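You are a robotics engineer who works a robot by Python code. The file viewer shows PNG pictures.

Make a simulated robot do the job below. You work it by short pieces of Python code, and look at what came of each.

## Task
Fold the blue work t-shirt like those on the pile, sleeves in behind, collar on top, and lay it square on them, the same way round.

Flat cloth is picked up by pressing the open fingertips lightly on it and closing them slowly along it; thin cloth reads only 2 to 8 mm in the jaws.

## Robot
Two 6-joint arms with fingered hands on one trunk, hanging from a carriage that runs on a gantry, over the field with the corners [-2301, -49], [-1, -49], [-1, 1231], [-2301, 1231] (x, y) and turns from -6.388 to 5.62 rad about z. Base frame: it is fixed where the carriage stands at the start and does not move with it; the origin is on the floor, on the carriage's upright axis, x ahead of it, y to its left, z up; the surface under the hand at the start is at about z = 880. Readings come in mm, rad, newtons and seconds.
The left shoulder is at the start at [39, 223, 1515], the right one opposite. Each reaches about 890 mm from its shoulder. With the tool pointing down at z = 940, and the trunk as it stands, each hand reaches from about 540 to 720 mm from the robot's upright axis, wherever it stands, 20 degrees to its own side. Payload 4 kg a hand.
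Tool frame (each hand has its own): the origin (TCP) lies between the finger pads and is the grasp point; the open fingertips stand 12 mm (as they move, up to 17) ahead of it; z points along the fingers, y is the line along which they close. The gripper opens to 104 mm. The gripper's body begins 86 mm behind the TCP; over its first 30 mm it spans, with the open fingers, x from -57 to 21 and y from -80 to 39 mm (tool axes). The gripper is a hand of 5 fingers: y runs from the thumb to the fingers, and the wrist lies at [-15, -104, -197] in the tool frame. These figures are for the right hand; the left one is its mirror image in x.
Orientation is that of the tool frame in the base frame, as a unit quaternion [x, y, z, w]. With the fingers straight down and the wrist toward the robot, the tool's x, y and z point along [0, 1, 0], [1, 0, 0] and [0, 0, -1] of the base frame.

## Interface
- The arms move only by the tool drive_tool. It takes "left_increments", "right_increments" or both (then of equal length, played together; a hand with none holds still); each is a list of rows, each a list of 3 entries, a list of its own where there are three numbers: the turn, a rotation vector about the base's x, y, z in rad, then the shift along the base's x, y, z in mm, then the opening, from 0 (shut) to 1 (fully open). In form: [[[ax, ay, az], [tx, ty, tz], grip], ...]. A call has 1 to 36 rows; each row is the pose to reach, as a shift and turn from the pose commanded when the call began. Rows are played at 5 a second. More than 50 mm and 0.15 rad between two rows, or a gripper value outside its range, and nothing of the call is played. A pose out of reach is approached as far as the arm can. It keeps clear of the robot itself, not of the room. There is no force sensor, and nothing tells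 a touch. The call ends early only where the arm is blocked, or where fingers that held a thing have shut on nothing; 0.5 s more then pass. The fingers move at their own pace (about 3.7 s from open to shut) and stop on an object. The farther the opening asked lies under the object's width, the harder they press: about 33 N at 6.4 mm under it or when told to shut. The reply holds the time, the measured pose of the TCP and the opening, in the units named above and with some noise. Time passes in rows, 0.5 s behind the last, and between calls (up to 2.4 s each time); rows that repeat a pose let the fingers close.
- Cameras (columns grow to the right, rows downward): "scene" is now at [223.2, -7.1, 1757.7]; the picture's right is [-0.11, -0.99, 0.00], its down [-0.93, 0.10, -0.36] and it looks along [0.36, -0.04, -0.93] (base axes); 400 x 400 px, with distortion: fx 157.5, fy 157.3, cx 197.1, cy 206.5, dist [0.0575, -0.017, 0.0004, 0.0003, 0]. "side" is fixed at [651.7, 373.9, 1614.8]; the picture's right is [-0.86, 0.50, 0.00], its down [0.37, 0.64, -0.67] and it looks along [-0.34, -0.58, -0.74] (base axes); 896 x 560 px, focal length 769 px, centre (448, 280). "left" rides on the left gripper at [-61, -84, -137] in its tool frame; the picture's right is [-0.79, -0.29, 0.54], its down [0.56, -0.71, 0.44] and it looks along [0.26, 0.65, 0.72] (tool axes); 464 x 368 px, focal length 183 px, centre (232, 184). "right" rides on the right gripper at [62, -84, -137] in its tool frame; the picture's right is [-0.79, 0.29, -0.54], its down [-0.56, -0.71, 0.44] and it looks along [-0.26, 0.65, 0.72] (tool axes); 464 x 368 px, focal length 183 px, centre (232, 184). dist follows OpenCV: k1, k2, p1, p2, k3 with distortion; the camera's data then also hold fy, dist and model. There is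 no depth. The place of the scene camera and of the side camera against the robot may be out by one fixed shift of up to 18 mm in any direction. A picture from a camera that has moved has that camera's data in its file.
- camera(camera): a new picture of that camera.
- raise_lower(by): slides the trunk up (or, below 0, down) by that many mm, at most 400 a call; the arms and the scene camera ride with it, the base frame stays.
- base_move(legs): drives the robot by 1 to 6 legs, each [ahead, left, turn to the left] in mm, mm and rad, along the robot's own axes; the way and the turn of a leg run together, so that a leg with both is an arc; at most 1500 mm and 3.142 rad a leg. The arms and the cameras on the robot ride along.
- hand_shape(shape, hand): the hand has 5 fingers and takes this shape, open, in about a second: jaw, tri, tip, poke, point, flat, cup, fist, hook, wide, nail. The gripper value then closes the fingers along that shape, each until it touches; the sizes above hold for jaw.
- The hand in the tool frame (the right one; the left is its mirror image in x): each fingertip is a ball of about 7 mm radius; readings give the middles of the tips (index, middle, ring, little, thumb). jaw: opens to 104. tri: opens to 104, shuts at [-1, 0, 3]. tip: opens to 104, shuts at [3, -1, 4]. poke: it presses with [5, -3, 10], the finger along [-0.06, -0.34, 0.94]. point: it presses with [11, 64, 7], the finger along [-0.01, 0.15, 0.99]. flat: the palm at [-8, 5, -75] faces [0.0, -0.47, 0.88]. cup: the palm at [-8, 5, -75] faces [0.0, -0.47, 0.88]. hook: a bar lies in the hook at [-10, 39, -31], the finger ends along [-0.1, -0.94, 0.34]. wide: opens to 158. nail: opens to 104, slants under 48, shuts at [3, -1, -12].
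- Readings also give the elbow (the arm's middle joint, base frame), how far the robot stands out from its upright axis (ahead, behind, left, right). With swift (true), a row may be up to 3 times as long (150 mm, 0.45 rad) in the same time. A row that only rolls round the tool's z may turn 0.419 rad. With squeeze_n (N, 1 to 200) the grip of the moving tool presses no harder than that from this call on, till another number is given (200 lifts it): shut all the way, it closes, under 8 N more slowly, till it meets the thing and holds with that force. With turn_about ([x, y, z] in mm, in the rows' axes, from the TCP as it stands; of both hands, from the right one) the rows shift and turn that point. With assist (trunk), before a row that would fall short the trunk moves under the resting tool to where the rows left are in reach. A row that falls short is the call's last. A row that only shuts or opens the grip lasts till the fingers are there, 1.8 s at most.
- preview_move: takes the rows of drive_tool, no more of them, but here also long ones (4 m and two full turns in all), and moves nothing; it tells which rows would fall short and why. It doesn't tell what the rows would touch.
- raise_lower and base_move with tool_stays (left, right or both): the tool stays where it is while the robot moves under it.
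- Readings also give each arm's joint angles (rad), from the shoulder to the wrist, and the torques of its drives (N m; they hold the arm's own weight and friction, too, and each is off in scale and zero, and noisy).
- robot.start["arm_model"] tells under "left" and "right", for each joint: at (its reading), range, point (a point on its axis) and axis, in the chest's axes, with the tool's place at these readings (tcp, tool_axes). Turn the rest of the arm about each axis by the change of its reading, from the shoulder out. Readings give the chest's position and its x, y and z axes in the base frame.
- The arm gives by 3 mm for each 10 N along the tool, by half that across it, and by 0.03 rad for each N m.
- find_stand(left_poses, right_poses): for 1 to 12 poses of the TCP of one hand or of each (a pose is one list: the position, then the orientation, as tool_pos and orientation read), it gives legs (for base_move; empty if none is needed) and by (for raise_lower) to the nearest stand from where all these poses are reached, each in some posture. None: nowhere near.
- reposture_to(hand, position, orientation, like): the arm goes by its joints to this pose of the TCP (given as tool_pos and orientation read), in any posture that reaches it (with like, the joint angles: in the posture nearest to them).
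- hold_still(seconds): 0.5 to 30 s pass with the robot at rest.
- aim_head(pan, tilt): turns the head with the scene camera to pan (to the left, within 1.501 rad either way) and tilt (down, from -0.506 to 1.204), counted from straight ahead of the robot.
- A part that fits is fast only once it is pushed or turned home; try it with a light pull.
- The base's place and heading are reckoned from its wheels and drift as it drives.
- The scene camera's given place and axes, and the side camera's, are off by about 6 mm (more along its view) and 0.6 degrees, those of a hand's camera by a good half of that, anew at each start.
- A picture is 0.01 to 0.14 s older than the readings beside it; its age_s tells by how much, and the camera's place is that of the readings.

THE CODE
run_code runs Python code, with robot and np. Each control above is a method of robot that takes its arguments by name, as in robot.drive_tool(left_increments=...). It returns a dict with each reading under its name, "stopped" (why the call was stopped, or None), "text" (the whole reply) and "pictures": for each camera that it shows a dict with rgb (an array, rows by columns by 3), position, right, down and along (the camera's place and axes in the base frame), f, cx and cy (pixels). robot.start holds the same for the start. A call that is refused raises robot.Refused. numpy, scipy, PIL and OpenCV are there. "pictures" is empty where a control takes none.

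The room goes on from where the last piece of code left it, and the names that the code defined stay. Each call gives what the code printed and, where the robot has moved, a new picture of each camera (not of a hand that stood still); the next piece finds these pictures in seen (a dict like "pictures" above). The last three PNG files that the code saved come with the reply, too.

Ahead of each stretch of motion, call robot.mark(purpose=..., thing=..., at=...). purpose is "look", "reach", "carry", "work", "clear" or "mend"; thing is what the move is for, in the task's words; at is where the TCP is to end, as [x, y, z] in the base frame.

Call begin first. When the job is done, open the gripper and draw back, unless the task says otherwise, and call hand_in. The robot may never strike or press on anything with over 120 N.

Request:
begin()

```text
The code runs in /workdir/runs/start0.
t: 0.0
left_tool_pos: [589.5, 200.2, 980.8]
left_orientation: [0.707, 0.707, 0.0, 0.0]
left_opening: 103.7
left_shape: jaw
left_fingertips: [[-10.4, 58.1, 4.1], [10.0, 58.6, 3.9], [30.8, 58.7, 0.1], [55.3, 54.4, -17.6], [-0.2, -58.4, 2.2]]
left_joint angles: [0.316, -0.152, 0.0, 1.267, -0.178, -0.942, 0.056]
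left_joint torques: [13.9, -3.7, 0.04, 9.17, -0.95, 0.78, -0.03]
left_elbow: [174.0, 171.0, 1201.0]
right_tool_pos: [512.9, -275.2, 1116.2]
right_orientation: [0.709, 0.705, 0.001, -0.001]
right_opening: 103.7
right_shape: jaw
right_fingertips: [[11.4, 58.3, 3.0], [-10.2, 59.6, 3.4], [-30.5, 59.2, -0.5], [-55.2, 54.6, -19.2], [0.6, -59.5, 2.1]]
right_joint angles: [0.175, 0.463, 0.0, 1.847, -2.723, 1.349, -3.011]
right_joint torques: [15.31, 8.26, 0.12, 4.98, 0.99, -0.68, -0.03]
right_elbow: [122.0, -377.0, 1217.0]
trunk travel left (down, up): [-688.0, 112.0]
robot x, y, heading: [1.8, -0.2, 0.001]
stands out: [670.0, 90.0, 290.0, 440.0]
chest position: [-0.9, -0.0, 1514.8]
chest axes: [[1.0, 0.0, 0.0], [0.0, 1.0, 0.0], [0.0, 0.0, 1.0]]
head pan, tilt: [-0.112, 1.201]
at 0 s; pictures: scene, right, left, side
```

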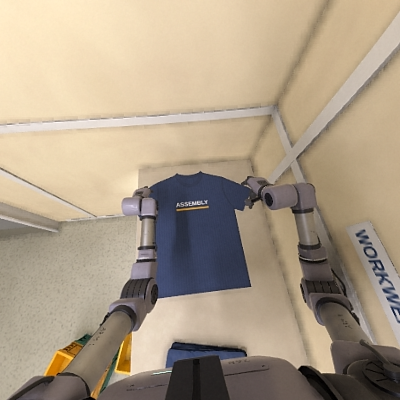

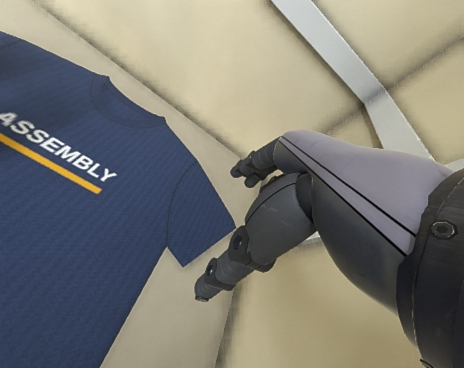

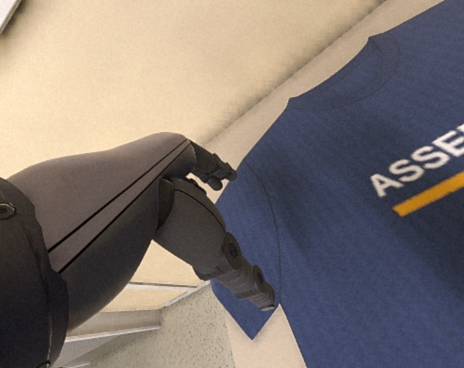

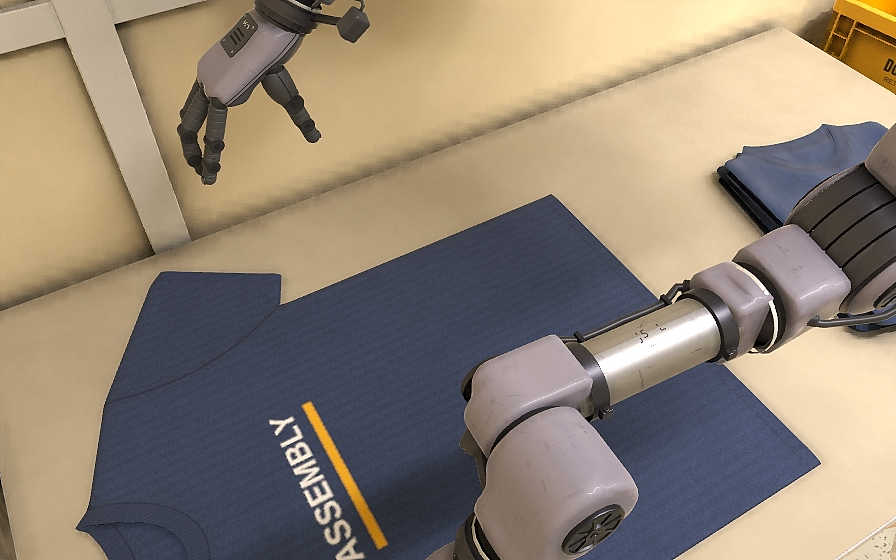

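```python
import numpy as np, cv2, json
from PIL import Image
s=robot.start
print(s.keys())
for k,v in s['pictures'].items():
    print(k,{a:(b if a!='rgb' else b.shape) for a,b in v.items()})
print(s['arm_model'])
print(s['text'])
im=s['pictures']['scene']['rgb']
Image.fromarray(im).resize((1200,1200),Image.LANCZOS).save('scene0.png')
im=s['pictures']['side']['rgb']
Image.fromarray(im).resize((1792,1120),Image.LANCZOS).save('side0.png')
```

```text
dict_keys(['stopped', 'text', 't', 'left_tool_pos', 'left_orientation', 'left_opening', 'left_shape', 'left_fingertips', 'left_joint angles', 'left_joint torques', 'left_elbow', 'right_tool_pos', 'right_orientation', 'right_opening', 'right_shape', 'right_fingertips', 'right_joint angles', 'right_joint torques', 'right_elbow', 'trunk travel left (down, up)', 'robot x, y, heading', 'stands out', 'chest position', 'chest axes', 'head pan, tilt', 'pictures', 'arm_model'])
scene {'position': array([ 223.2,   -7.1, 1757.7]), 'right': array([-0.1108, -0.9938,  0.    ]), 'down': array([-0.9263,  0.1032, -0.3624]), 'along': array([ 0.3601, -0.0401, -0.932 ]), 'f': 157.5, 'cx': 197.1, 'cy': 206.5, 'fy': 157.3, 'dist': array([ 0.0575, -0.017 ,  0.0004,  0.0003,  0.    ]), 'model': 'radial', 'age_s': 0.035, 'rgb': (400, 400, 3)}
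right {'position': array([ 428.1, -213.4, 1255. ]), 'right': array([ 0.2835, -0.7917,  0.5413]), 'down': array([-0.7101, -0.5526, -0.4363]), 'along': array([ 0.6445, -0.2606, -0.7188]), 'f': 183.2, 'cx': 232.0, 'cy': 184.0, 'age_s': 0.045, 'rgb': (368, 464, 3)}
left {'position': array([ 506. ,  139.1, 1117.2]), 'right': array([-0.2898, -0.7891, -0.5416]), 'down': array([-0.7063,  0.5582, -0.4353]), 'along': array([ 0.6458,  0.2564, -0.7192]), 'f': 183.2, 'cx': 232.0, 'cy': 184.0, 'age_s': 0.034, 'rgb': (368, 464, 3)}
side {'position': array([ 651.7,  373.9, 1614.8]), 'right': array([-0.8649,  0.502 ,  0.    ]), 'down': array([ 0.3732,  0.6429, -0.6689]), 'along': array([-0.3358, -0.5785, -0.7433]), 'f': 769.3, 'cx': 448.0, 'cy': 280.0, 'age_s': 0.079, 'rgb': (560, 896, 3)}
{'left': {'at': [0.31608, -0.15149, 0.0, 1.26798, -0.17733, -0.94283, 0.05603], 'range': [[-1.15192, 2.96706], [-0.40143, 2.56563], [0.0, 0.0], [0.03491, 2.51327], [-2.86234, 2.86234], [-2.00713, 2.00713], [-3.00197, 3.00197]], 'point': [[40.0, 152.4, 0.0], [40.0, 223.0, 0.0], [71.7, 207.4, -97.0], [174.5, 171.0, -313.9], [273.5, 162.2, -342.2], [486.1, 215.2, -336.7], [519.2, 215.2, -380.6]], 'axis': [[0.0, -1.0, 0.0], [0.9505, 0.0, 0.3108], [0.0, 0.0, 0.0], [-0.0469, -0.9885, 0.1435], [-0.9989, 0.045, -0.0165], [-0.0445, -0.9985, -0.0333], [-0.6013, 0.0001, 0.799]], 'slides': [False, False, False, False, False, False, False], 'tcp': [590.4, 200.2, -534.0], 'tool_axes': [[-0.0002, 1.0, -0.0003], [1.0, 0.0002, -0.0006], [-0.0006, -0.0003, -1.0]]}, 'right': {'at': [0.17401, 0.46286, 0.0, 1.84691, -2.72359, 1.34931, -3.00982], 'range': [[-1.15192, 2.96706], [-0.40143, 2.56563], [0.0, 0.0], [0.03491, 2.51327], [-2.86234, 2.86234], [-2.00713, 2.00713], [-3.00197, 3.00197]], 'point': [[40.0, -152.3, 0.0], [40.0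, -223.0, 0.0], [56.0, -269.1, -91.0], [123.1, -376.7, -298.0], [225.2, -377.6, -282.0], [409.2, -290.0, -201.4], [442.3, -290.1, -245.3]], 'axis': [[0.0, -1.0, 0.0], [-0.9849, 0.0, -0.1732], [0.0, 0.0, 0.0], [-0.0773, -0.8947, 0.4398], [0.9053, 0.1218, 0.4069], [-0.0989, 0.9921, -0.0769], [0.6019, -0.0019, -0.7986]], 'slides': [False, False, False, False, False, False, False], 'tcp': [513.8, -275.2, -398.6], 'tool_axes': [[0.006, 1.0, 0.0022], [1.0, -0.006, 0.0001], [0.0001, 0.0022, -1.0]]}}
t: 0.0
left_tool_pos: [589.5, 200.2, 980.8]
left_orientation: [0.707, 0.707, 0.0, 0.0]
left_opening: 103.7
left_shape: jaw
left_fingertips: [[-10.4, 58.1, 4.1], [10.0, 58.6, 3.9], [30.8, 58.7, 0.1], [55.3, 54.4, -17.6], [-0.2, -58.4, 2.2]]
left_joint angles: [0.316, -0.152, 0.0, 1.267, -0.178, -0.942, 0.056]
left_joint torques: [13.9, -3.7, 0.04, 9.17, -0.95, 0.78, -0.03]
left_elbow: [174.0, 171.0, 1201.0]
right_tool_pos: [512.9, -275.2, 1116.2]
right_orientation: [0.709, 0.705, 0.001, -0.001]
right_opening: 103.7
right_shape: jaw
right_fingertips: [[11.4, 58.3, 3.0], [-10.2, 59.6, 3.4], [-30.5, 59.2, -0.5], [-55.2, 54.6, -19.2], [0.6, -59.5, 2.1]]
right_joint angles: [0.175, 0.463, 0.0, 1.847, -2.723, 1.349, -3.011]
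right_joint torques: [15.31, 8.26, 0.12, 4.98, 0.99, -0.68, -0.03]
right_elbow: [122.0, -377.0, 1217.0]
trunk travel left (down, up): [-688.0, 112.0]
robot x, y, heading: [1.8, -0.2, 0.001]
stands out: [670.0, 90.0, 290.0, 440.0]
chest position: [-0.9, -0.0, 1514.8]
chest axes: [[1.0, 0.0, 0.0], [0.0, 1.0, 0.0], [0.0, 0.0, 1.0]]
head pan, tilt: [-0.112, 1.201]
at 0 s; pictures: scene0.png, side0.png
```

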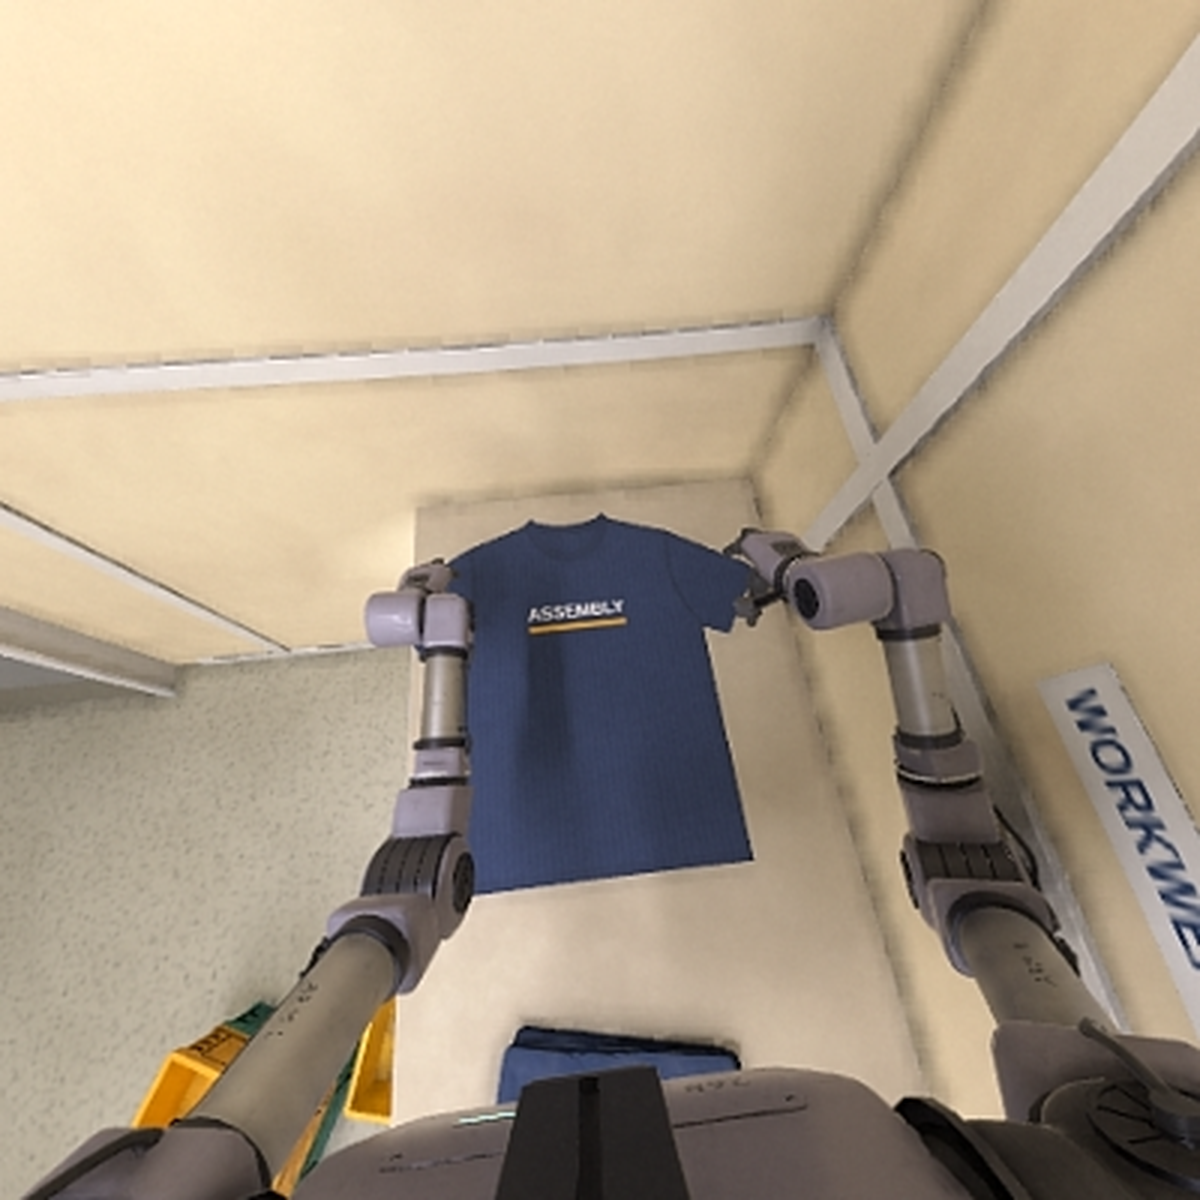

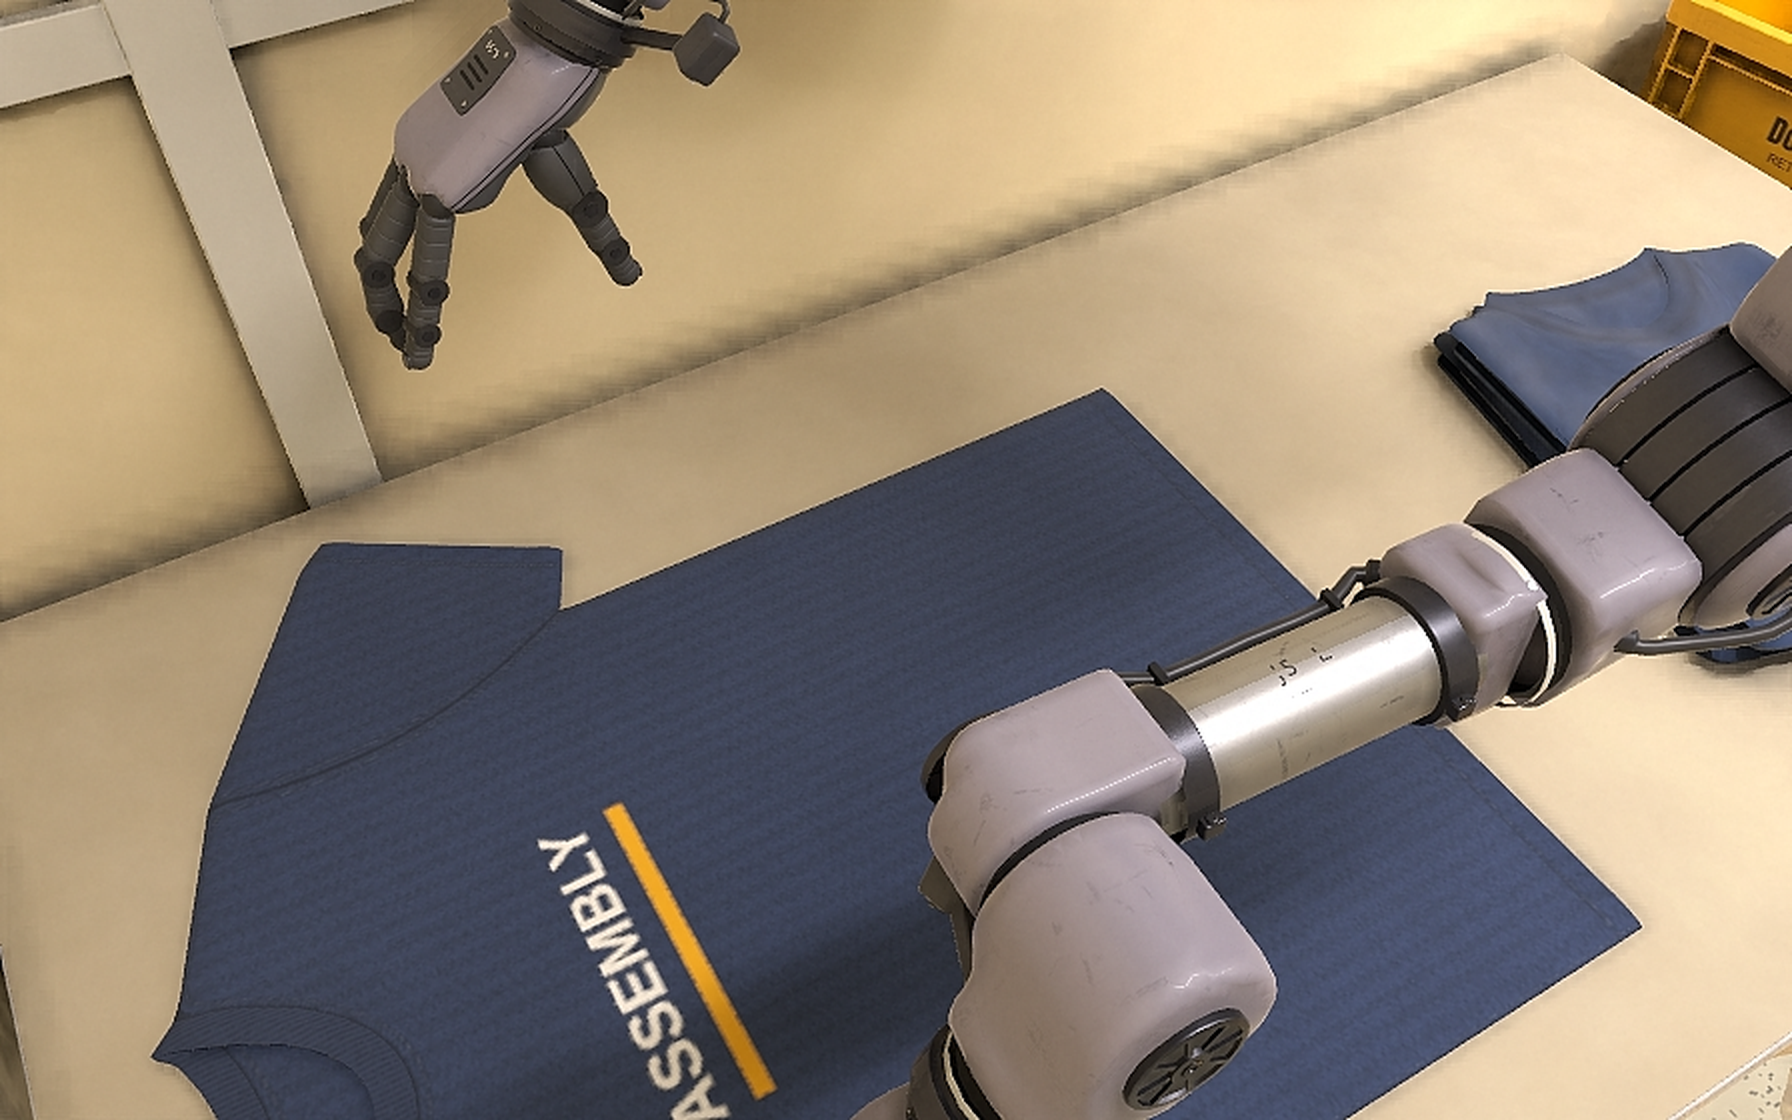

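```python
from scipy.spatial.transform import Rotation as Rot
def proj(p,P):
    P=np.asarray(P,float); d=P-p['position']
    x=d@p['right']; y=d@p['down']; z=d@p['along']
    z=np.where(z>1,z,np.nan)
    x=x/z;y=y/z
    if 'dist' in p:
        k1,k2,p1,p2,k3=p['dist']; r2=x*x+y*y
        r2=np.where(r2<3.5,r2,np.nan)
        rad=1+k1*r2+k2*r2**2+k3*r2**3
        x,y=x*rad+2*p1*x*y+p2*(r2+2*x*x), y*rad+p1*(r2+2*y*y)+2*p2*x*y
    return np.stack([p['f']*x+p['cx'],p.get('fy',p['f'])*y+p['cy']],-1)
def ray(p,u,v):
    if 'dist' in p:
        K=np.array([[p['f'],0,p['cx']],[0,p['fy'],p['cy']],[0,0,1]])
        x,y=cv2.undistortPoints(np.array([[[u,v]]],float),K,np.array(p['dist'])).ravel()
    else:
        x=(u-p['cx'])/p['f'];y=(v-p['cy'])/p['f']
    d=p['along']+x*p['right']+y*p['down']
    return d/np.linalg.norm(d)
def unp(p,u,v,z=880):
    d=ray(p,u,v); t=(z-p['position'][2])/d[2]
    return np.round(p['position']+t*d,1)
def tri(obs):
    A=np.zeros((3,3));b=np.zeros(3)
    for p,u,v in obs:
        d=ray(p,u,v);M=np.eye(3)-np.outer(d,d);A+=M;b+=M@p['position']
    X=np.linalg.solve(A,b)
    return X.round(1),[round(float(np.linalg.norm(np.cross(X-p['position'],ray(p,u,v)))),1) for p,u,v in obs]
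def ortho(p,xr=(-650,900),yr=(-550,450),z=880,sc=1.0,grid=100,name=None,gain=1.0):
    xs=np.arange(xr[1],xr[0],-1/sc); ys=np.arange(yr[1],yr[0],-1/sc)
    X,Y=np.meshgrid(xs,ys,indexing='ij')
    uv=proj(p,np.stack([X,Y,np.full_like(X,z)],-1))
    uv=np.nan_to_num(uv,nan=-10).astype(np.float32)
    im=cv2.remap(p['rgb'],uv[...,0]-0.5,uv[...,1]-0.5,cv2.INTER_CUBIC)
    if gain!=1: im=np.clip(im.astype(float)*gain,0,255).astype(np.uint8)
    im=np.ascontiguousarray(im)
    if grid:
        ov=im.copy()
        for x in range(int(np.ceil(xr[0]/grid))*grid,xr[1],grid):
            r=int((xr[1]-x)*sc); cv2.line(ov,(0,r),(im.shape[1],r),(0,255,0),1)
        for y in range(int(np.ceil(yr[0]/grid))*grid,yr[1],grid):
            c=int((yr[1]-y)*sc); cv2.line(ov,(c,0),(c,im.shape[0]),(0,255,0),1)
        im=cv2.addWeighted(ov,0.35,im,0.65,0)
        for x in range(int(np.ceil(xr[0]/grid))*grid,xr[1],grid):
            r=int((xr[1]-x)*sc); cv2.putText(im,str(x),(2,r-2),0,0.45,(255,0,0),1)
        for y in range(int(np.ceil(yr[0]/grid))*grid,yr[1],grid):
            c=int((yr[1]-y)*sc); cv2.putText(im,str(y),(c+2,12),0,0.45,(255,0,0),1)
    if name: Image.fromarray(im).save(name)
    return im
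def crop(p,box,k,name,gain=1.0):
    im=p['rgb'][box[1]:box[3],box[0]:box[2]]
    im=np.clip(im.astype(float)*gain,0,255).astype(np.uint8)
    Image.fromarray(im).resize((im.shape[1]*k,im.shape[0]*k),Image.LANCZOS).save(name)
P0=s['pictures']
a=ortho(P0['scene'],sc=0.8);b=ortho(P0['side'],sc=0.8)
Image.fromarray(np.hstack([a,b])).save('o1.png')
a=ortho(P0['left'],xr=(100,900),sc=0.8);b=ortho(P0['right'],xr=(100,900),sc=0.8)
Image.fromarray(np.hstack([a,b])).save('o2.png')
crop(P0['side'],(696,100,896,350),5,'c1.png',1.5)
```

```text
at 0 s; pictures: o1.png, o2.png, c1.png
```

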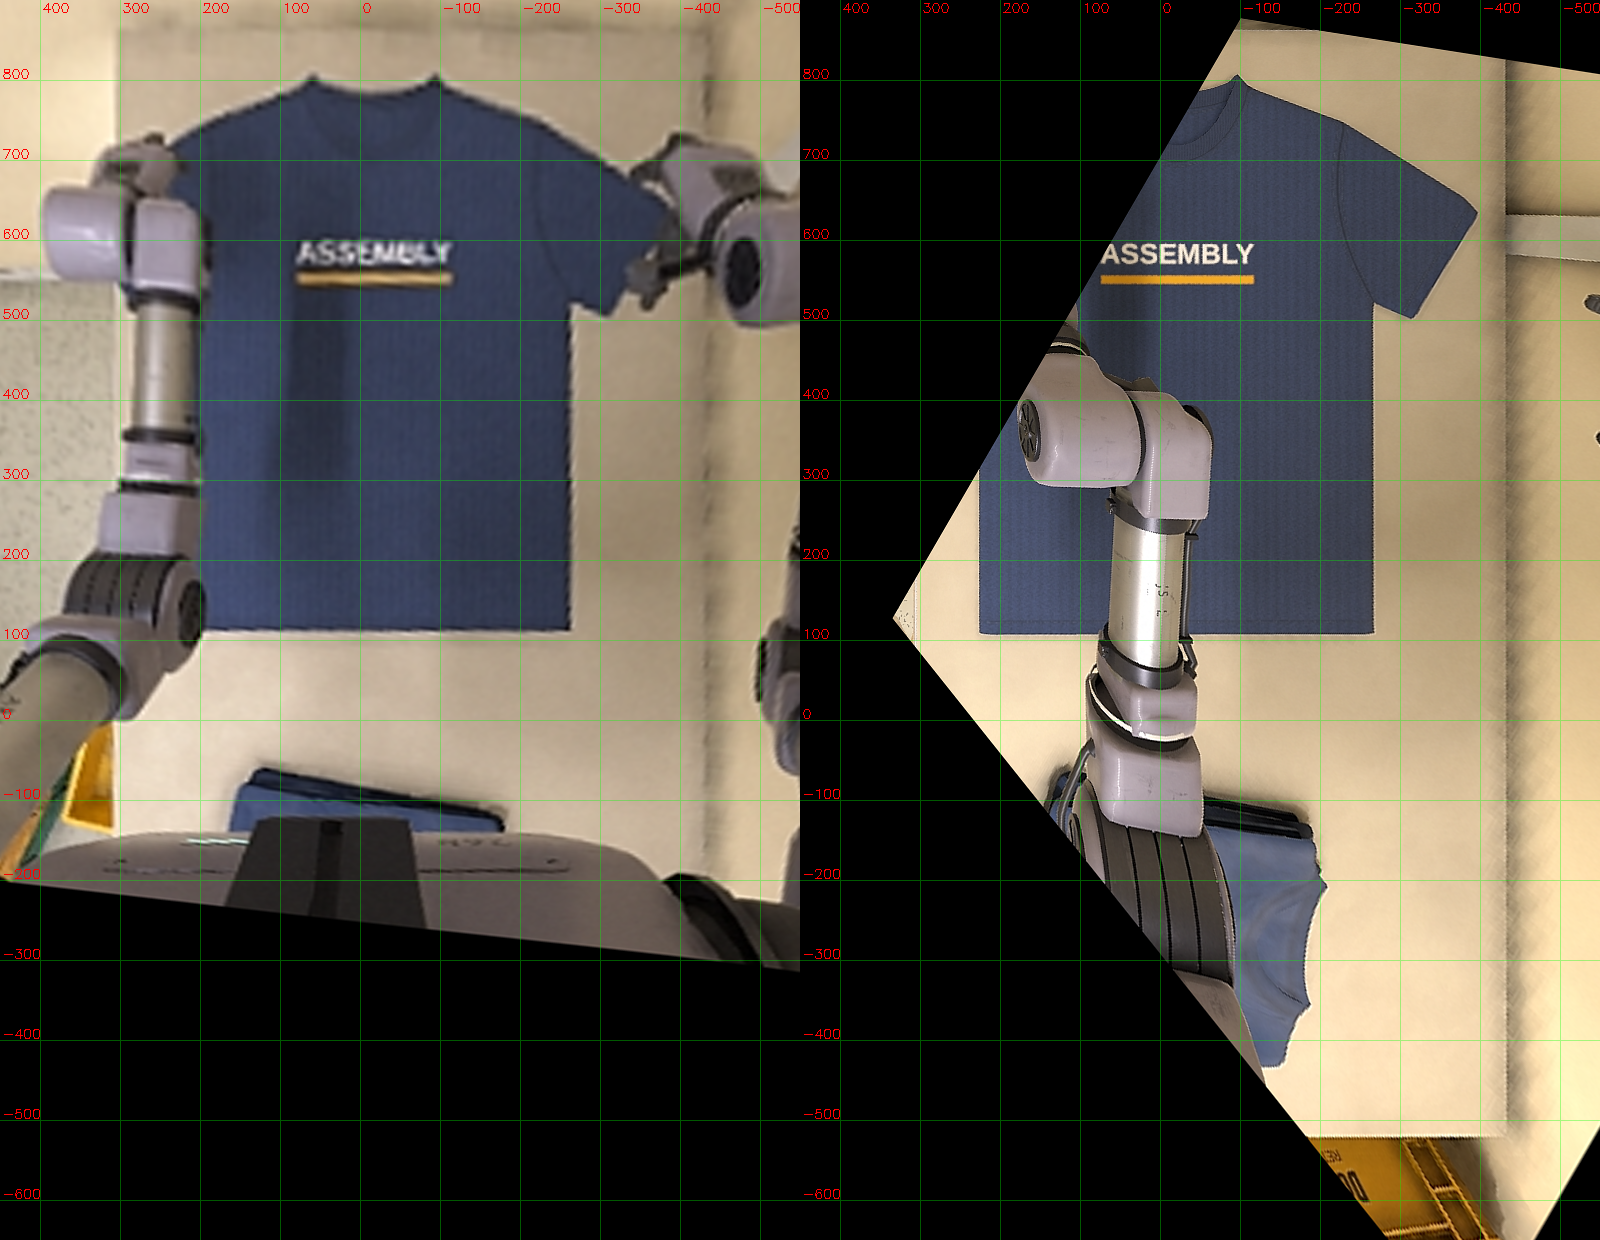

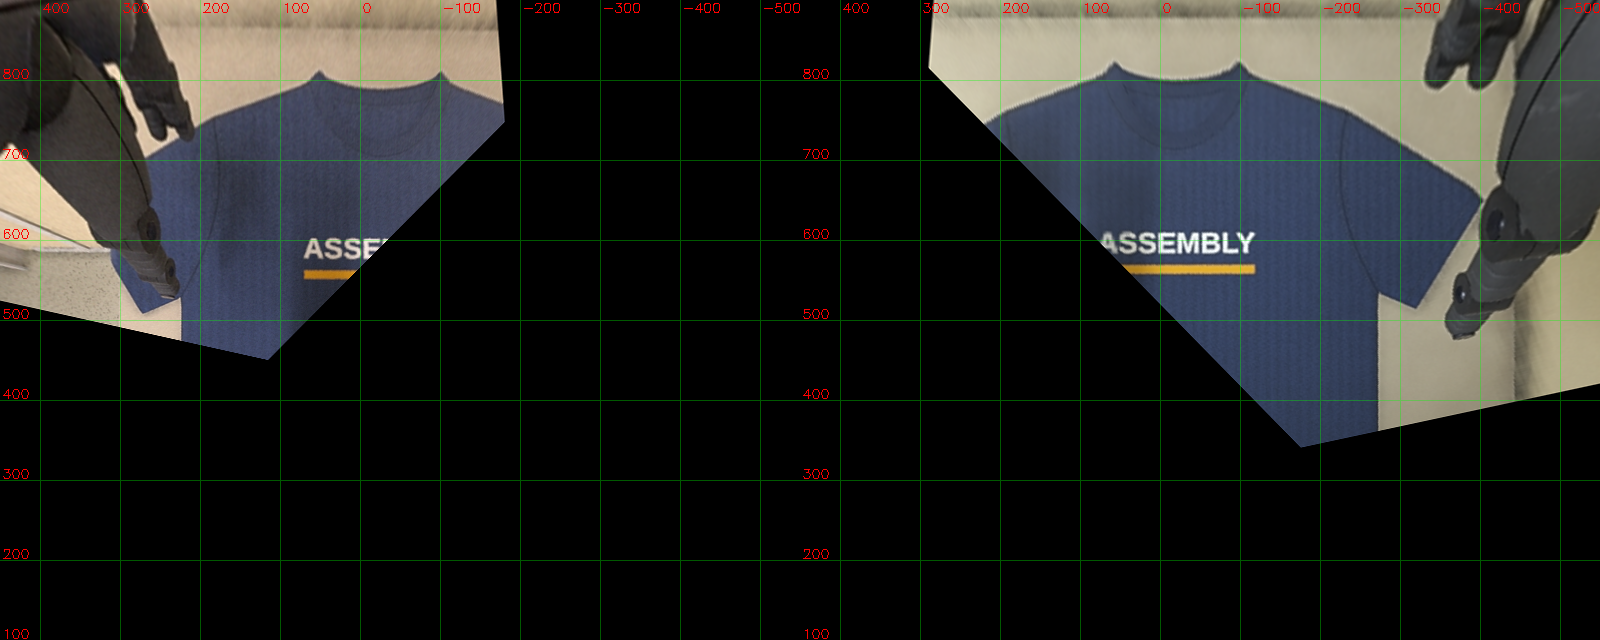

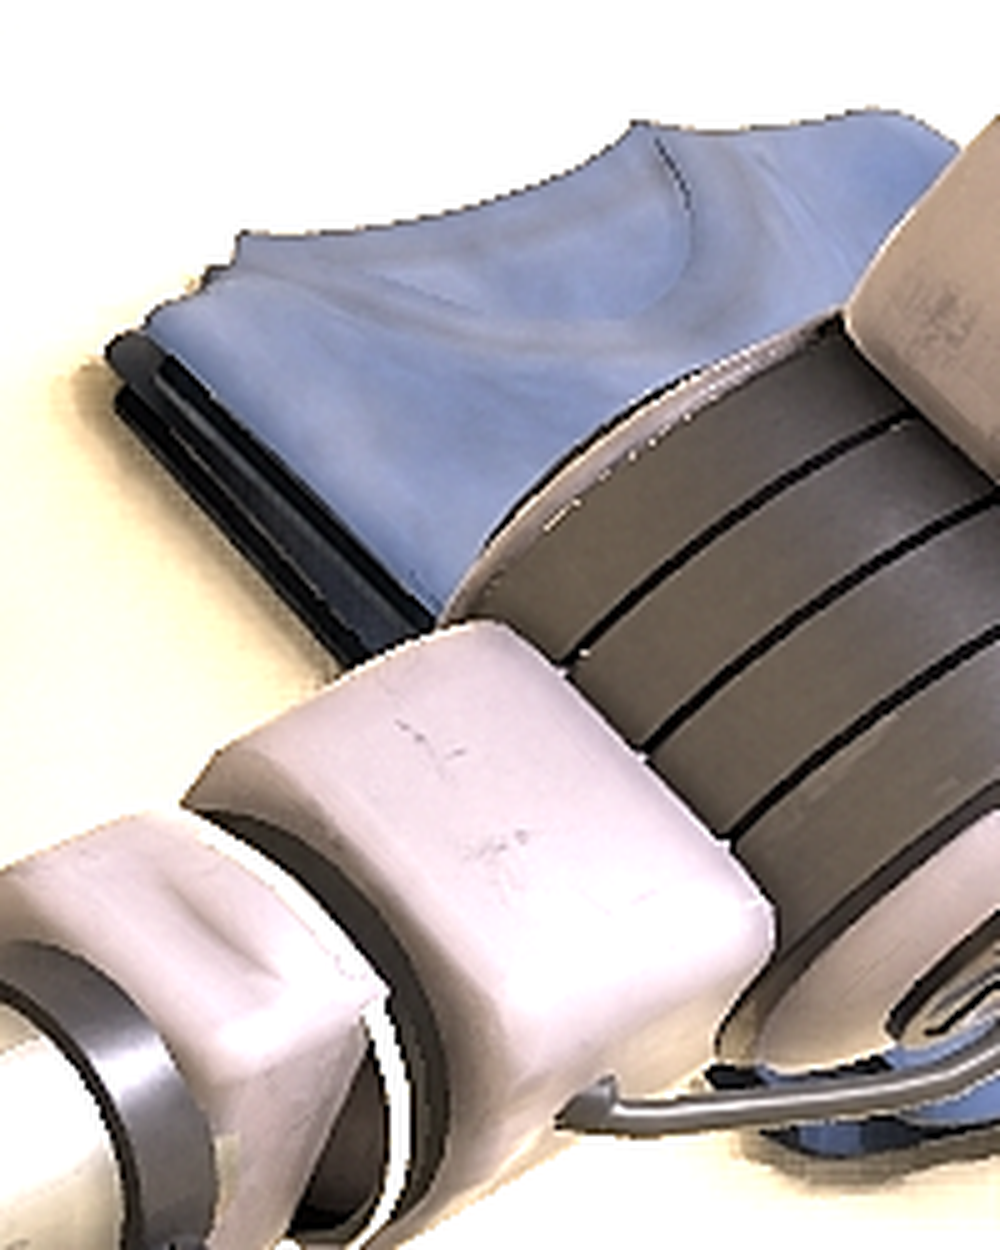

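```python
from scipy.optimize import least_squares
AM=s['arm_model']
IDX=[0,1,3,4,5,6]
def fk(side,q):
    m=AM[side];R=np.eye(3);t=np.zeros(3);pts=[]
    for i in range(7):
        p=np.array(m['point'][i]);a=np.array(m['axis'][i])
        pts.append(R@p+t)
        if i==2: continue
        a=a/np.linalg.norm(a)
        Ri=Rot.from_rotvec(a*(q[i]-m['at'][i])).as_matrix()
        t=t+R@(p-Ri@p);R=R@Ri
    return R@np.array(m['tcp'])+t, R@np.array(m['tool_axes']).T, np.array(pts)
def Rz(a): return Rot.from_rotvec([0,0,a]).as_matrix()
R0=np.array([[0,1,0],[1,0,0],[0,0,-1.]]).T
def toolR(yaw,pitch=0,roll=0):
    # yaw: heading of thumb->fingers; pitch>0: fingers point forward (along heading); roll>0: fingers point to the left
    return Rz(np.radians(yaw))@Rot.from_rotvec([np.radians(roll),0,0]).as_matrix()@Rot.from_rotvec([0,-np.radians(pitch),0]).as_matrix()@R0
def ik(side,P,R,base,q0=None):
    # base=(x,y,heading_deg,chest_z)
    B=Rz(np.radians(base[2]));Pc=B.T@(np.array(P,float)-[base[0],base[1],base[3]]);Rc=B.T@R
    rg=np.array(AM[side]['range'])[IDX]
    if q0 is None: q0=[0.3,0.2,0,1.4,0,-0.9,0]
    def full(x):
        q=np.zeros(7);q[IDX]=x;return q
    def f(x):
        p,r,_=fk(side,full(x))
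        return np.r_[p-Pc,200*Rot.from_matrix(r@Rc.T).as_rotvec()]
    x0=np.clip(np.array(q0)[IDX],rg[:,0]+1e-3,rg[:,1]-1e-3)
    o=least_squares(f,x0,bounds=(rg[:,0],rg[:,1]),max_nfev=60)
    q=full(o.x);pts=fk(side,q)[2]@B.T+[base[0],base[1],base[3]]
    return q,float(np.linalg.norm(o.fun)),pts
def show(side,P,R,base,q0=None,tag=''):
    q,e,pts=ik(side,P,R,base,q0)
    print(tag,side,np.round(P),'err %.1f'%e,q[IDX].round(2),'elbow',pts[3].round(),'wrist',pts[5].round());return q
np.set_printoptions(suppress=True,linewidth=200)
for base in [(-1,520,-90,1400),(-1,520,-80,1400),(-1,480,-70,1400),(-1,520,-70,1350),(-1,450,-60,1400)]:
    print(base)
    for yaw in (-90,-70):
        show('left',[750,120,890],toolR(yaw),base,tag=str(yaw))
        show('right',[135,120,890],toolR(yaw),base,tag=str(yaw))
crop(P0['side'],(50,440,250,560),6,'c1.png',1.8)
crop(P0['left'],(200,0,464,368),4,'c2.png',1.3)
crop(P0['right'],(0,0,300,368),4,'c3.png',1.3)
```

```text
(-1, 520, -90, 1400)
-90 left [750 120 890] err 6.5 [ 0.53  0.92  0.38  1.41 -0.9  -1.18] elbow [ 495.  347. 1236.] wrist [ 756.  227. 1089.]
-90 right [135 120 890] err 178.8 [-0.01 -0.4   1.49  0.41 -1.   -0.39] elbow [ -90.  452. 1083.] wrist [-111.  149.  984.]
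-70 left [750 120 890] err 0.0 [ 0.16  0.93  0.84  1.19 -0.68 -0.37] elbow [ 497.  417. 1201.] wrist [ 728.  223. 1087.]
-70 right [135 120 890] err 153.3 [ 0.01 -0.4   1.49  0.51 -1.08 -0.69] elbow [ -90.  445. 1084.] wrist [-106.  141.  987.]
(-1, 520, -80, 1400)
-90 left [750 120 890] err 17.0 [ 0.76  0.72  0.36  1.12 -0.89 -1.15] elbow [ 484.  363. 1233.] wrist [ 743.  233. 1092.]
-90 right [135 120 890] err 149.0 [-0.   -0.4   1.59  0.11 -1.08 -0.07] elbow [ -76.  437. 1083.] wrist [ -66.  125. 1027.]
-70 left [750 120 890] err 0.0 [ 0.63  0.69  0.55  0.92 -0.77 -0.6 ] elbow [ 473.  380. 1203.] wrist [ 728.  223. 1087.]
-70 right [135 120 890] err 123.9 [-0.02 -0.4   1.62  0.26 -1.1  -0.43] elbow [ -77.  442. 1083.] wrist [ -66.  129. 1025.]
(-1, 480, -70, 1400)
-90 left [750 120 890] err 19.3 [ 0.86  0.57  0.35  0.98 -0.91 -1.18] elbow [ 479.  358. 1234.] wrist [ 740.  234. 1093.]
-90 right [135 120 890] err 133.9 [-0.15 -0.4   1.78 -0.04 -1.11  0.1 ] elbow [ -76.  428. 1082.] wrist [ -39.  116. 1045.]
-70 left [750 120 890] err 0.0 [ 0.81  0.54  0.41  0.8  -0.78 -0.74] elbow [ 469.  358. 1219.] wrist [ 728.  223. 1087.]
-70 right [135 120 890] err 109.6 [-0.18 -0.4   1.83  0.13 -1.1  -0.29] elbow [ -80.  437. 1083.] wrist [ -44.  125. 1041.]
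(-1, 520, -70, 1350)
-90 left [750 120 890] err 17.6 [ 0.97  0.55  0.33  0.87 -0.96 -1.09] elbow [ 479.  376. 1209.] wrist [ 742.  235. 1090.]
-90 right [135 120 890] err 128.8 [ 0.01 -0.4   1.81 -0.11 -1.32  0.17] elbow [ -60.  422. 1033.] wrist [ -27.  109. 1058.]
-70 left [750 120 890] err 0.0 [ 0.88  0.51  0.47  0.68 -0.86 -0.61] elbow [ 466.  381. 1182.] wrist [ 728.  223. 1087.]
-70 right [135 120 890] err 105.2 [-0.03 -0.4   1.87  0.05 -1.3  -0.2 ] elbow [ -64.  434. 1032.] wrist [ -35.  119. 1052.]
(-1, 450, -60, 1400)
-90 left [750 120 890] err 28.4 [ 0.93  0.41  0.33  0.85 -0.89 -1.2 ] elbow [ 467.  361. 1237.] wrist [ 728.  239. 1095.]
-90 right [135 120 890] err 119.5 [-0.26 -0.4   1.89 -0.19 -1.12  0.29] elbow [ -83.  415. 1086.] wrist [  -8.  110. 1059.]
-70 left [750 120 890] err 9.1 [ 0.93  0.38  0.3   0.7  -0.74 -0.81] elbow [ 459.  352. 1234.] wrist [ 717.  228. 1089.]
-70 right [135 120 890] err 96.8 [-0.31 -0.4   1.96 -0.   -1.07 -0.13] elbow [ -91.  429. 1089.] wrist [ -20.  122. 1054.]
at 0 s; pictures: c1.png, c2.png, c3.png
```

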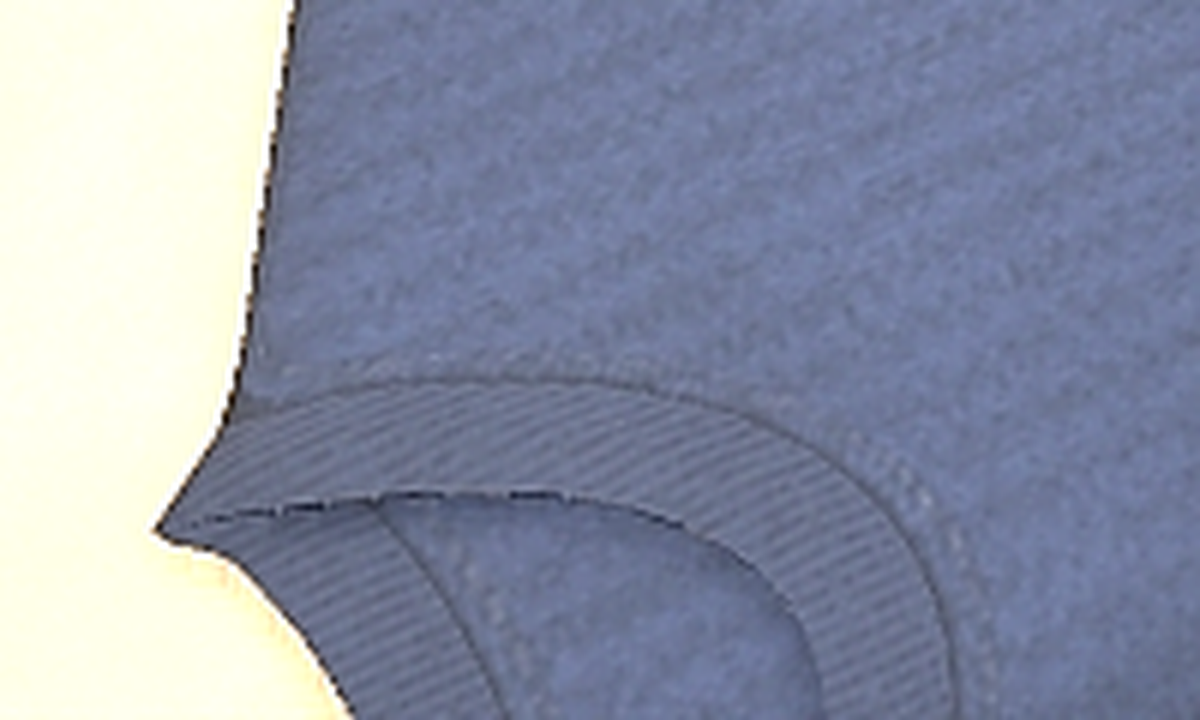

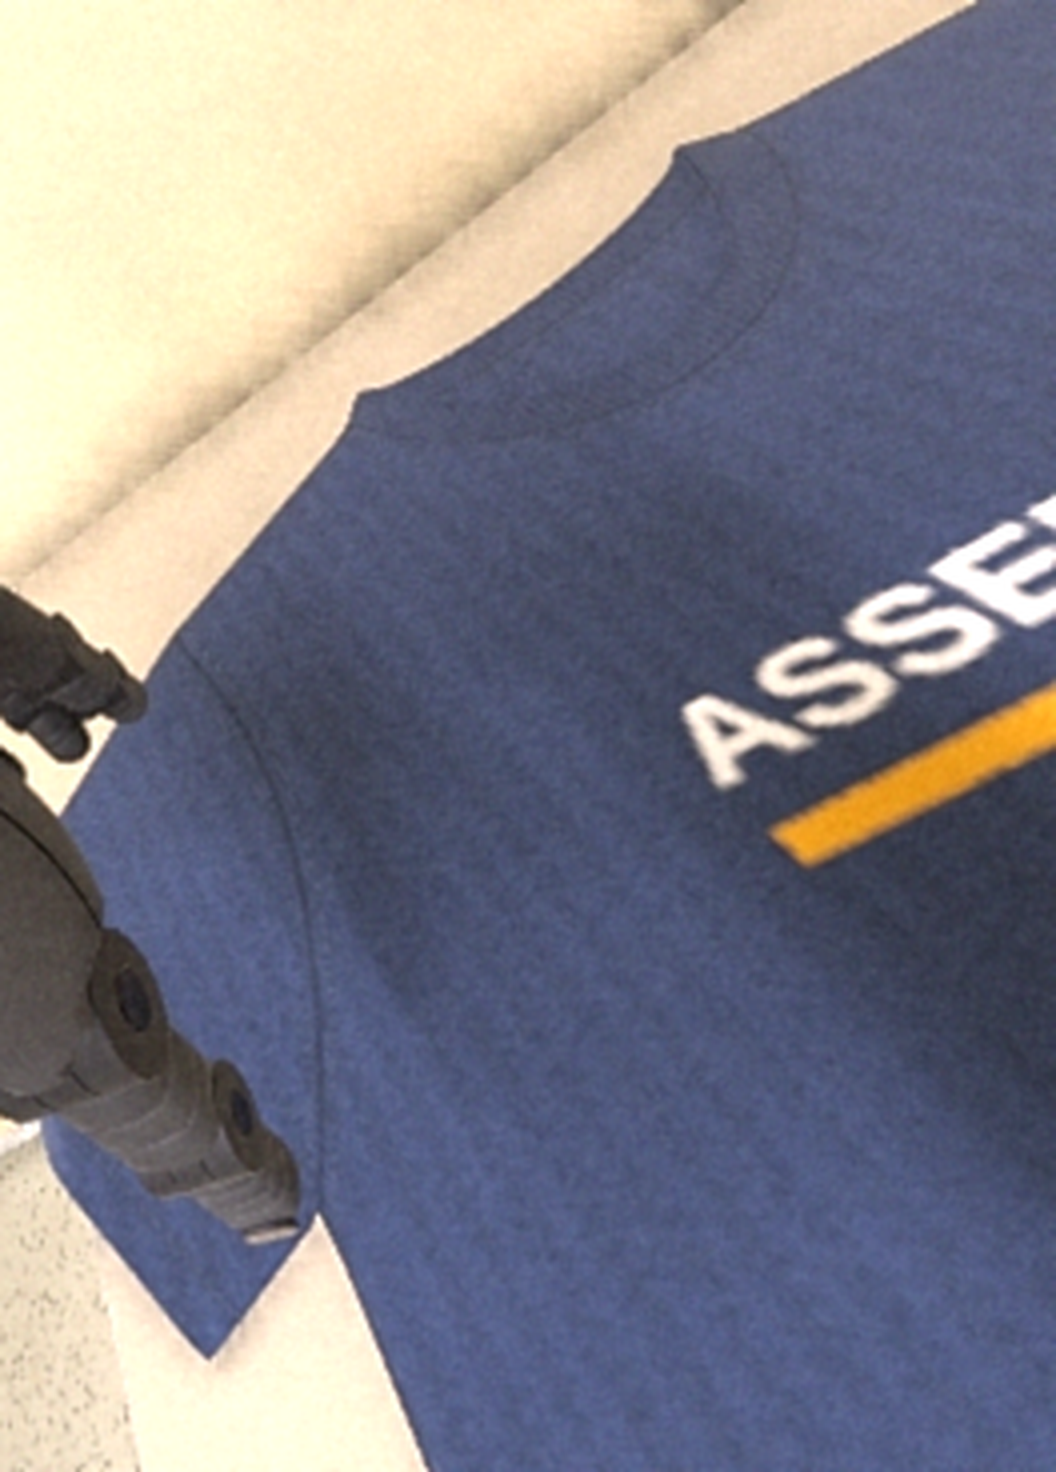

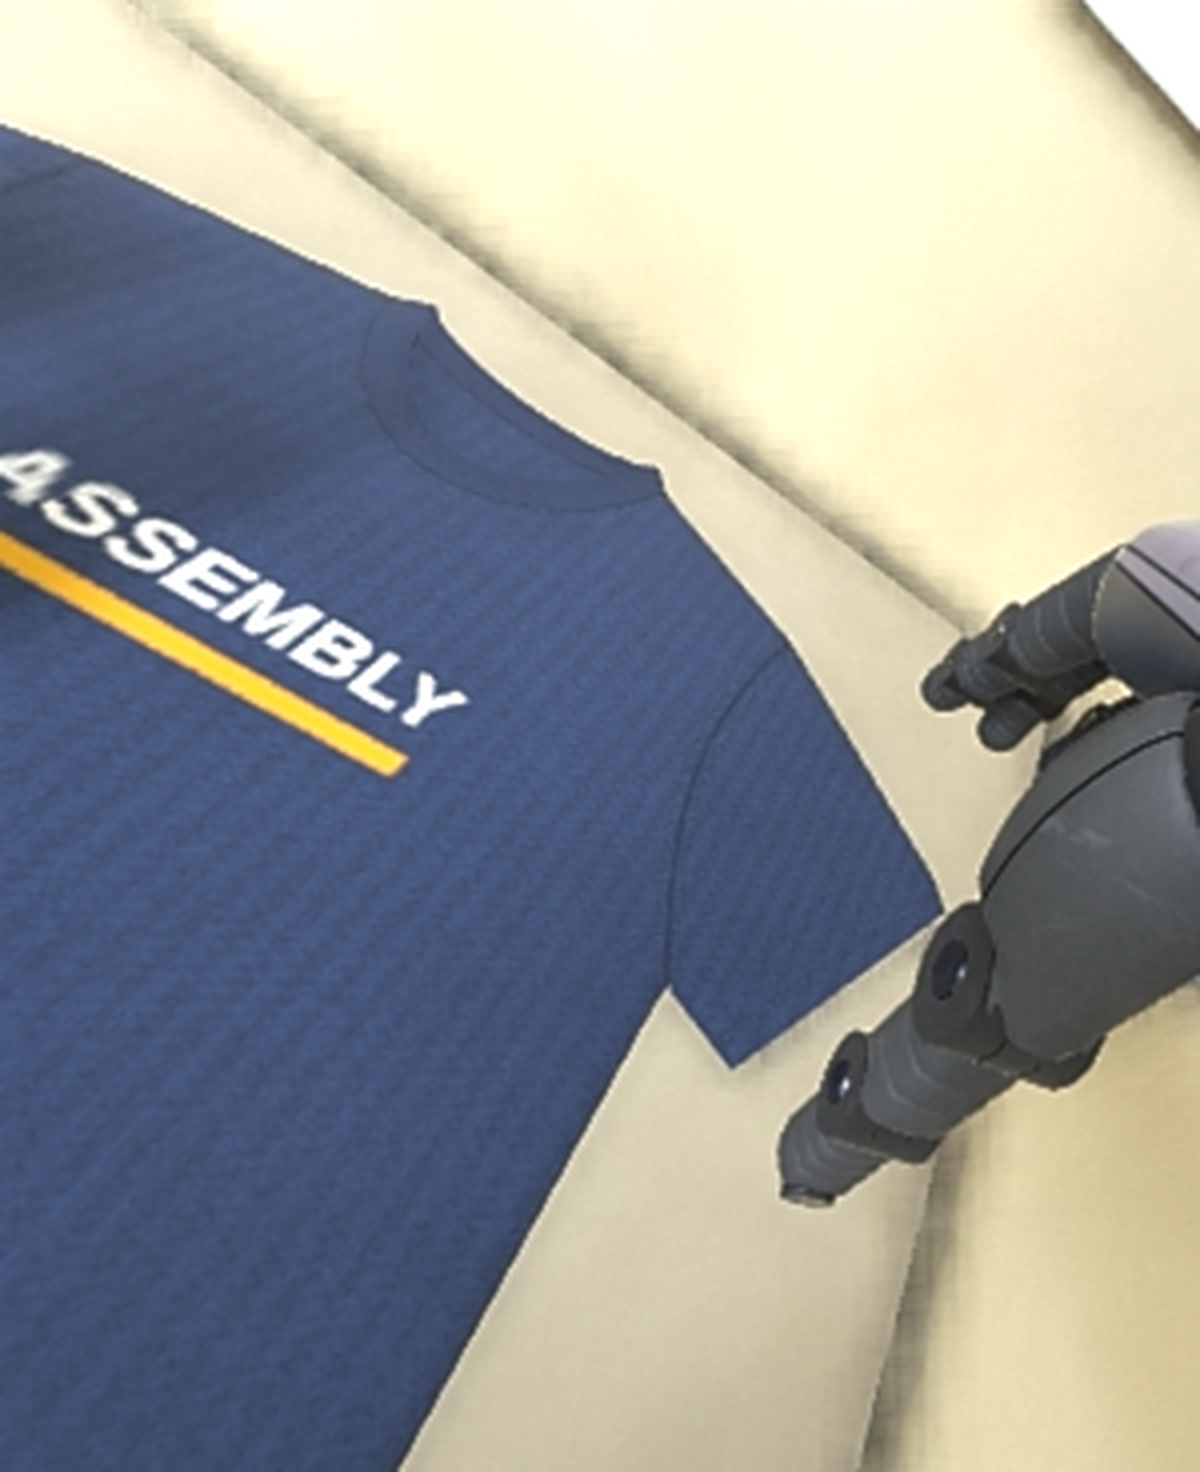

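```python
import time, itertools
# fast numeric IK (damped Newton)
def _rot(a,t):
    K=np.array([[0,-a[2],a[1]],[a[2],0,-a[0]],[-a[1],a[0],0]]);return np.eye(3)+np.sin(t)*K+(1-np.cos(t))*K@K
MD={}
for sd in AM:
    m=AM[sd];ax=np.array(m['axis'])[IDX];ax/=np.linalg.norm(ax,axis=1)[:,None]
    MD[sd]=(np.array(m['point'])[IDX],ax,np.array(m['at'])[IDX],np.array(m['tcp']),Rot.from_matrix(np.array(m['tool_axes']).T).as_matrix(),np.array(m['range'])[IDX])
def fk6(sd,x):
    P,A,at,tcp,Rt,rg=MD[sd];R=np.eye(3);t=np.zeros(3);ps=np.zeros((6,3));as_=np.zeros((6,3))
    for i in range(6):
        ps[i]=R@P[i]+t;as_[i]=R@A[i]
        Ri=_rot(A[i],x[i]-at[i]);t=t+R@(P[i]-Ri@P[i]);R=R@Ri
    return R@tcp+t,R@Rt,ps,as_
def ik6(sd,P,R,base,x0=None):
    B=Rz(np.radians(base[2]));o=np.array([base[0],base[1],base[3]]);Pc=B.T@(np.array(P,float)-o);Rc=B.T@R
    rg=MD[sd][5];x=np.array([0.3,0.2,1.4,0,-0.9,0] if x0 is None else x0,float)
    for it in range(30):
        p,r,ps,as_=fk6(sd,x)
        e=np.r_[Pc-p,200*cv2.Rodrigues(Rc@r.T)[0].ravel()]
        n=np.linalg.norm(e)
        if n<0.3:break
        J=np.vstack([np.cross(as_,p-ps).T,200*as_.T])
        d=np.linalg.solve(J.T@J+(25+0.5*n)*np.eye(6),J.T@e)
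        d*=min(1,0.6/np.abs(d).max())
        x=np.clip(x+d,rg[:,0],rg[:,1])
    W=ps@B.T+o
    mg=min((x-rg[:,0]).min(),(rg[:,1]-x).min(),x[2]-0.3,abs(x[4])-0.1)
    return x,n,(mg if n<1 else -n/100-0.3),W
t0=time.time()
res=[]
for by in (350,425,500,575):
  for h in (-30,-40,-50,-60):
    for cz in (1280,1350,1420):
        base=(-3,by,h,cz)
        L={ (yw,rl):ik6('left',[748,120,892],toolR(yw,0,rl),base) for yw,rl in [(-90,0),(-90,20),(-70,0),(-70,15),(-45,0),(-20,0),(0,0)]}
        Rr={ (yw,rl):ik6('right',[130,120,892],toolR(yw,0,rl),base) for yw,rl in [(-90,0),(-70,0),(-45,0),(-20,0),(0,0)]}
        a={k:round(v[2],2) for k,v in L.items() if v[2]>0};b={k:(round(v[2],2),int(v[3][2][2])) for k,v in Rr.items() if v[2]>0}
        if a and b: print(base,'L',{k:float(v) for k,v in a.items()},'R',{k:(float(v[0]),v[1]) for k,v in b.items()})
print(time.time()-t0)
# table height and walls
sc,si,le,ri=P0['scene'],P0['side'],P0['left'],P0['right']
print('collar tip R',tri([(si,75.5,528),(le,200+680/4,147/4),(ri,660/4,469/4),(sc,602/3,513/3)]))
print('bar R end',tri([(si,302,405),(ri,400/4,778/4),(sc,627/3,625/3)]))
print('sleeve low',tri([(si,280.5,274),(ri,733/4,1069/4),(sc,730/3,632/3)]))
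print('armpit',tri([(si,280.5,305),(ri,668/4,987/4)]))
print('sleeve tip',tri([(si,161,272),(ri,943/4,911/4)]))
print('hem R',tri([(si,551,194.5),(sc,753/3,860/3)]))
```

```text
(-3, 350, -50, 1280) L {(-90, 0): 0.5, (-90, 20): 0.77, (-70, 0): 0.74, (-70, 15): 0.71, (-45, 0): 0.71, (-20, 0): 0.62, (0, 0): 0.55} R {(0, 0): (0.03, 971)}
1.843839406967163
collar tip R (array([808.9, -98.1, 883.4]), [3.4, 2.4, 8.8, 4.0])
bar R end (array([ 554.5, -118.7,  873.5]), [2.4, 7.8, 9.4])
sleeve low (array([ 506.9, -313.1,  886.2]), [4.5, 8.0, 3.6])
armpit (array([ 527.4, -268.7,  883.7]), [6.8, 6.8])
sleeve tip (array([ 637.9, -391. ,  892.3]), [5.6, 5.6])
hem R (array([ 114.1, -260. ,  886.2]), [1.0, 1.0])
at 0 s; pictures: none, as the robot has not moved
```

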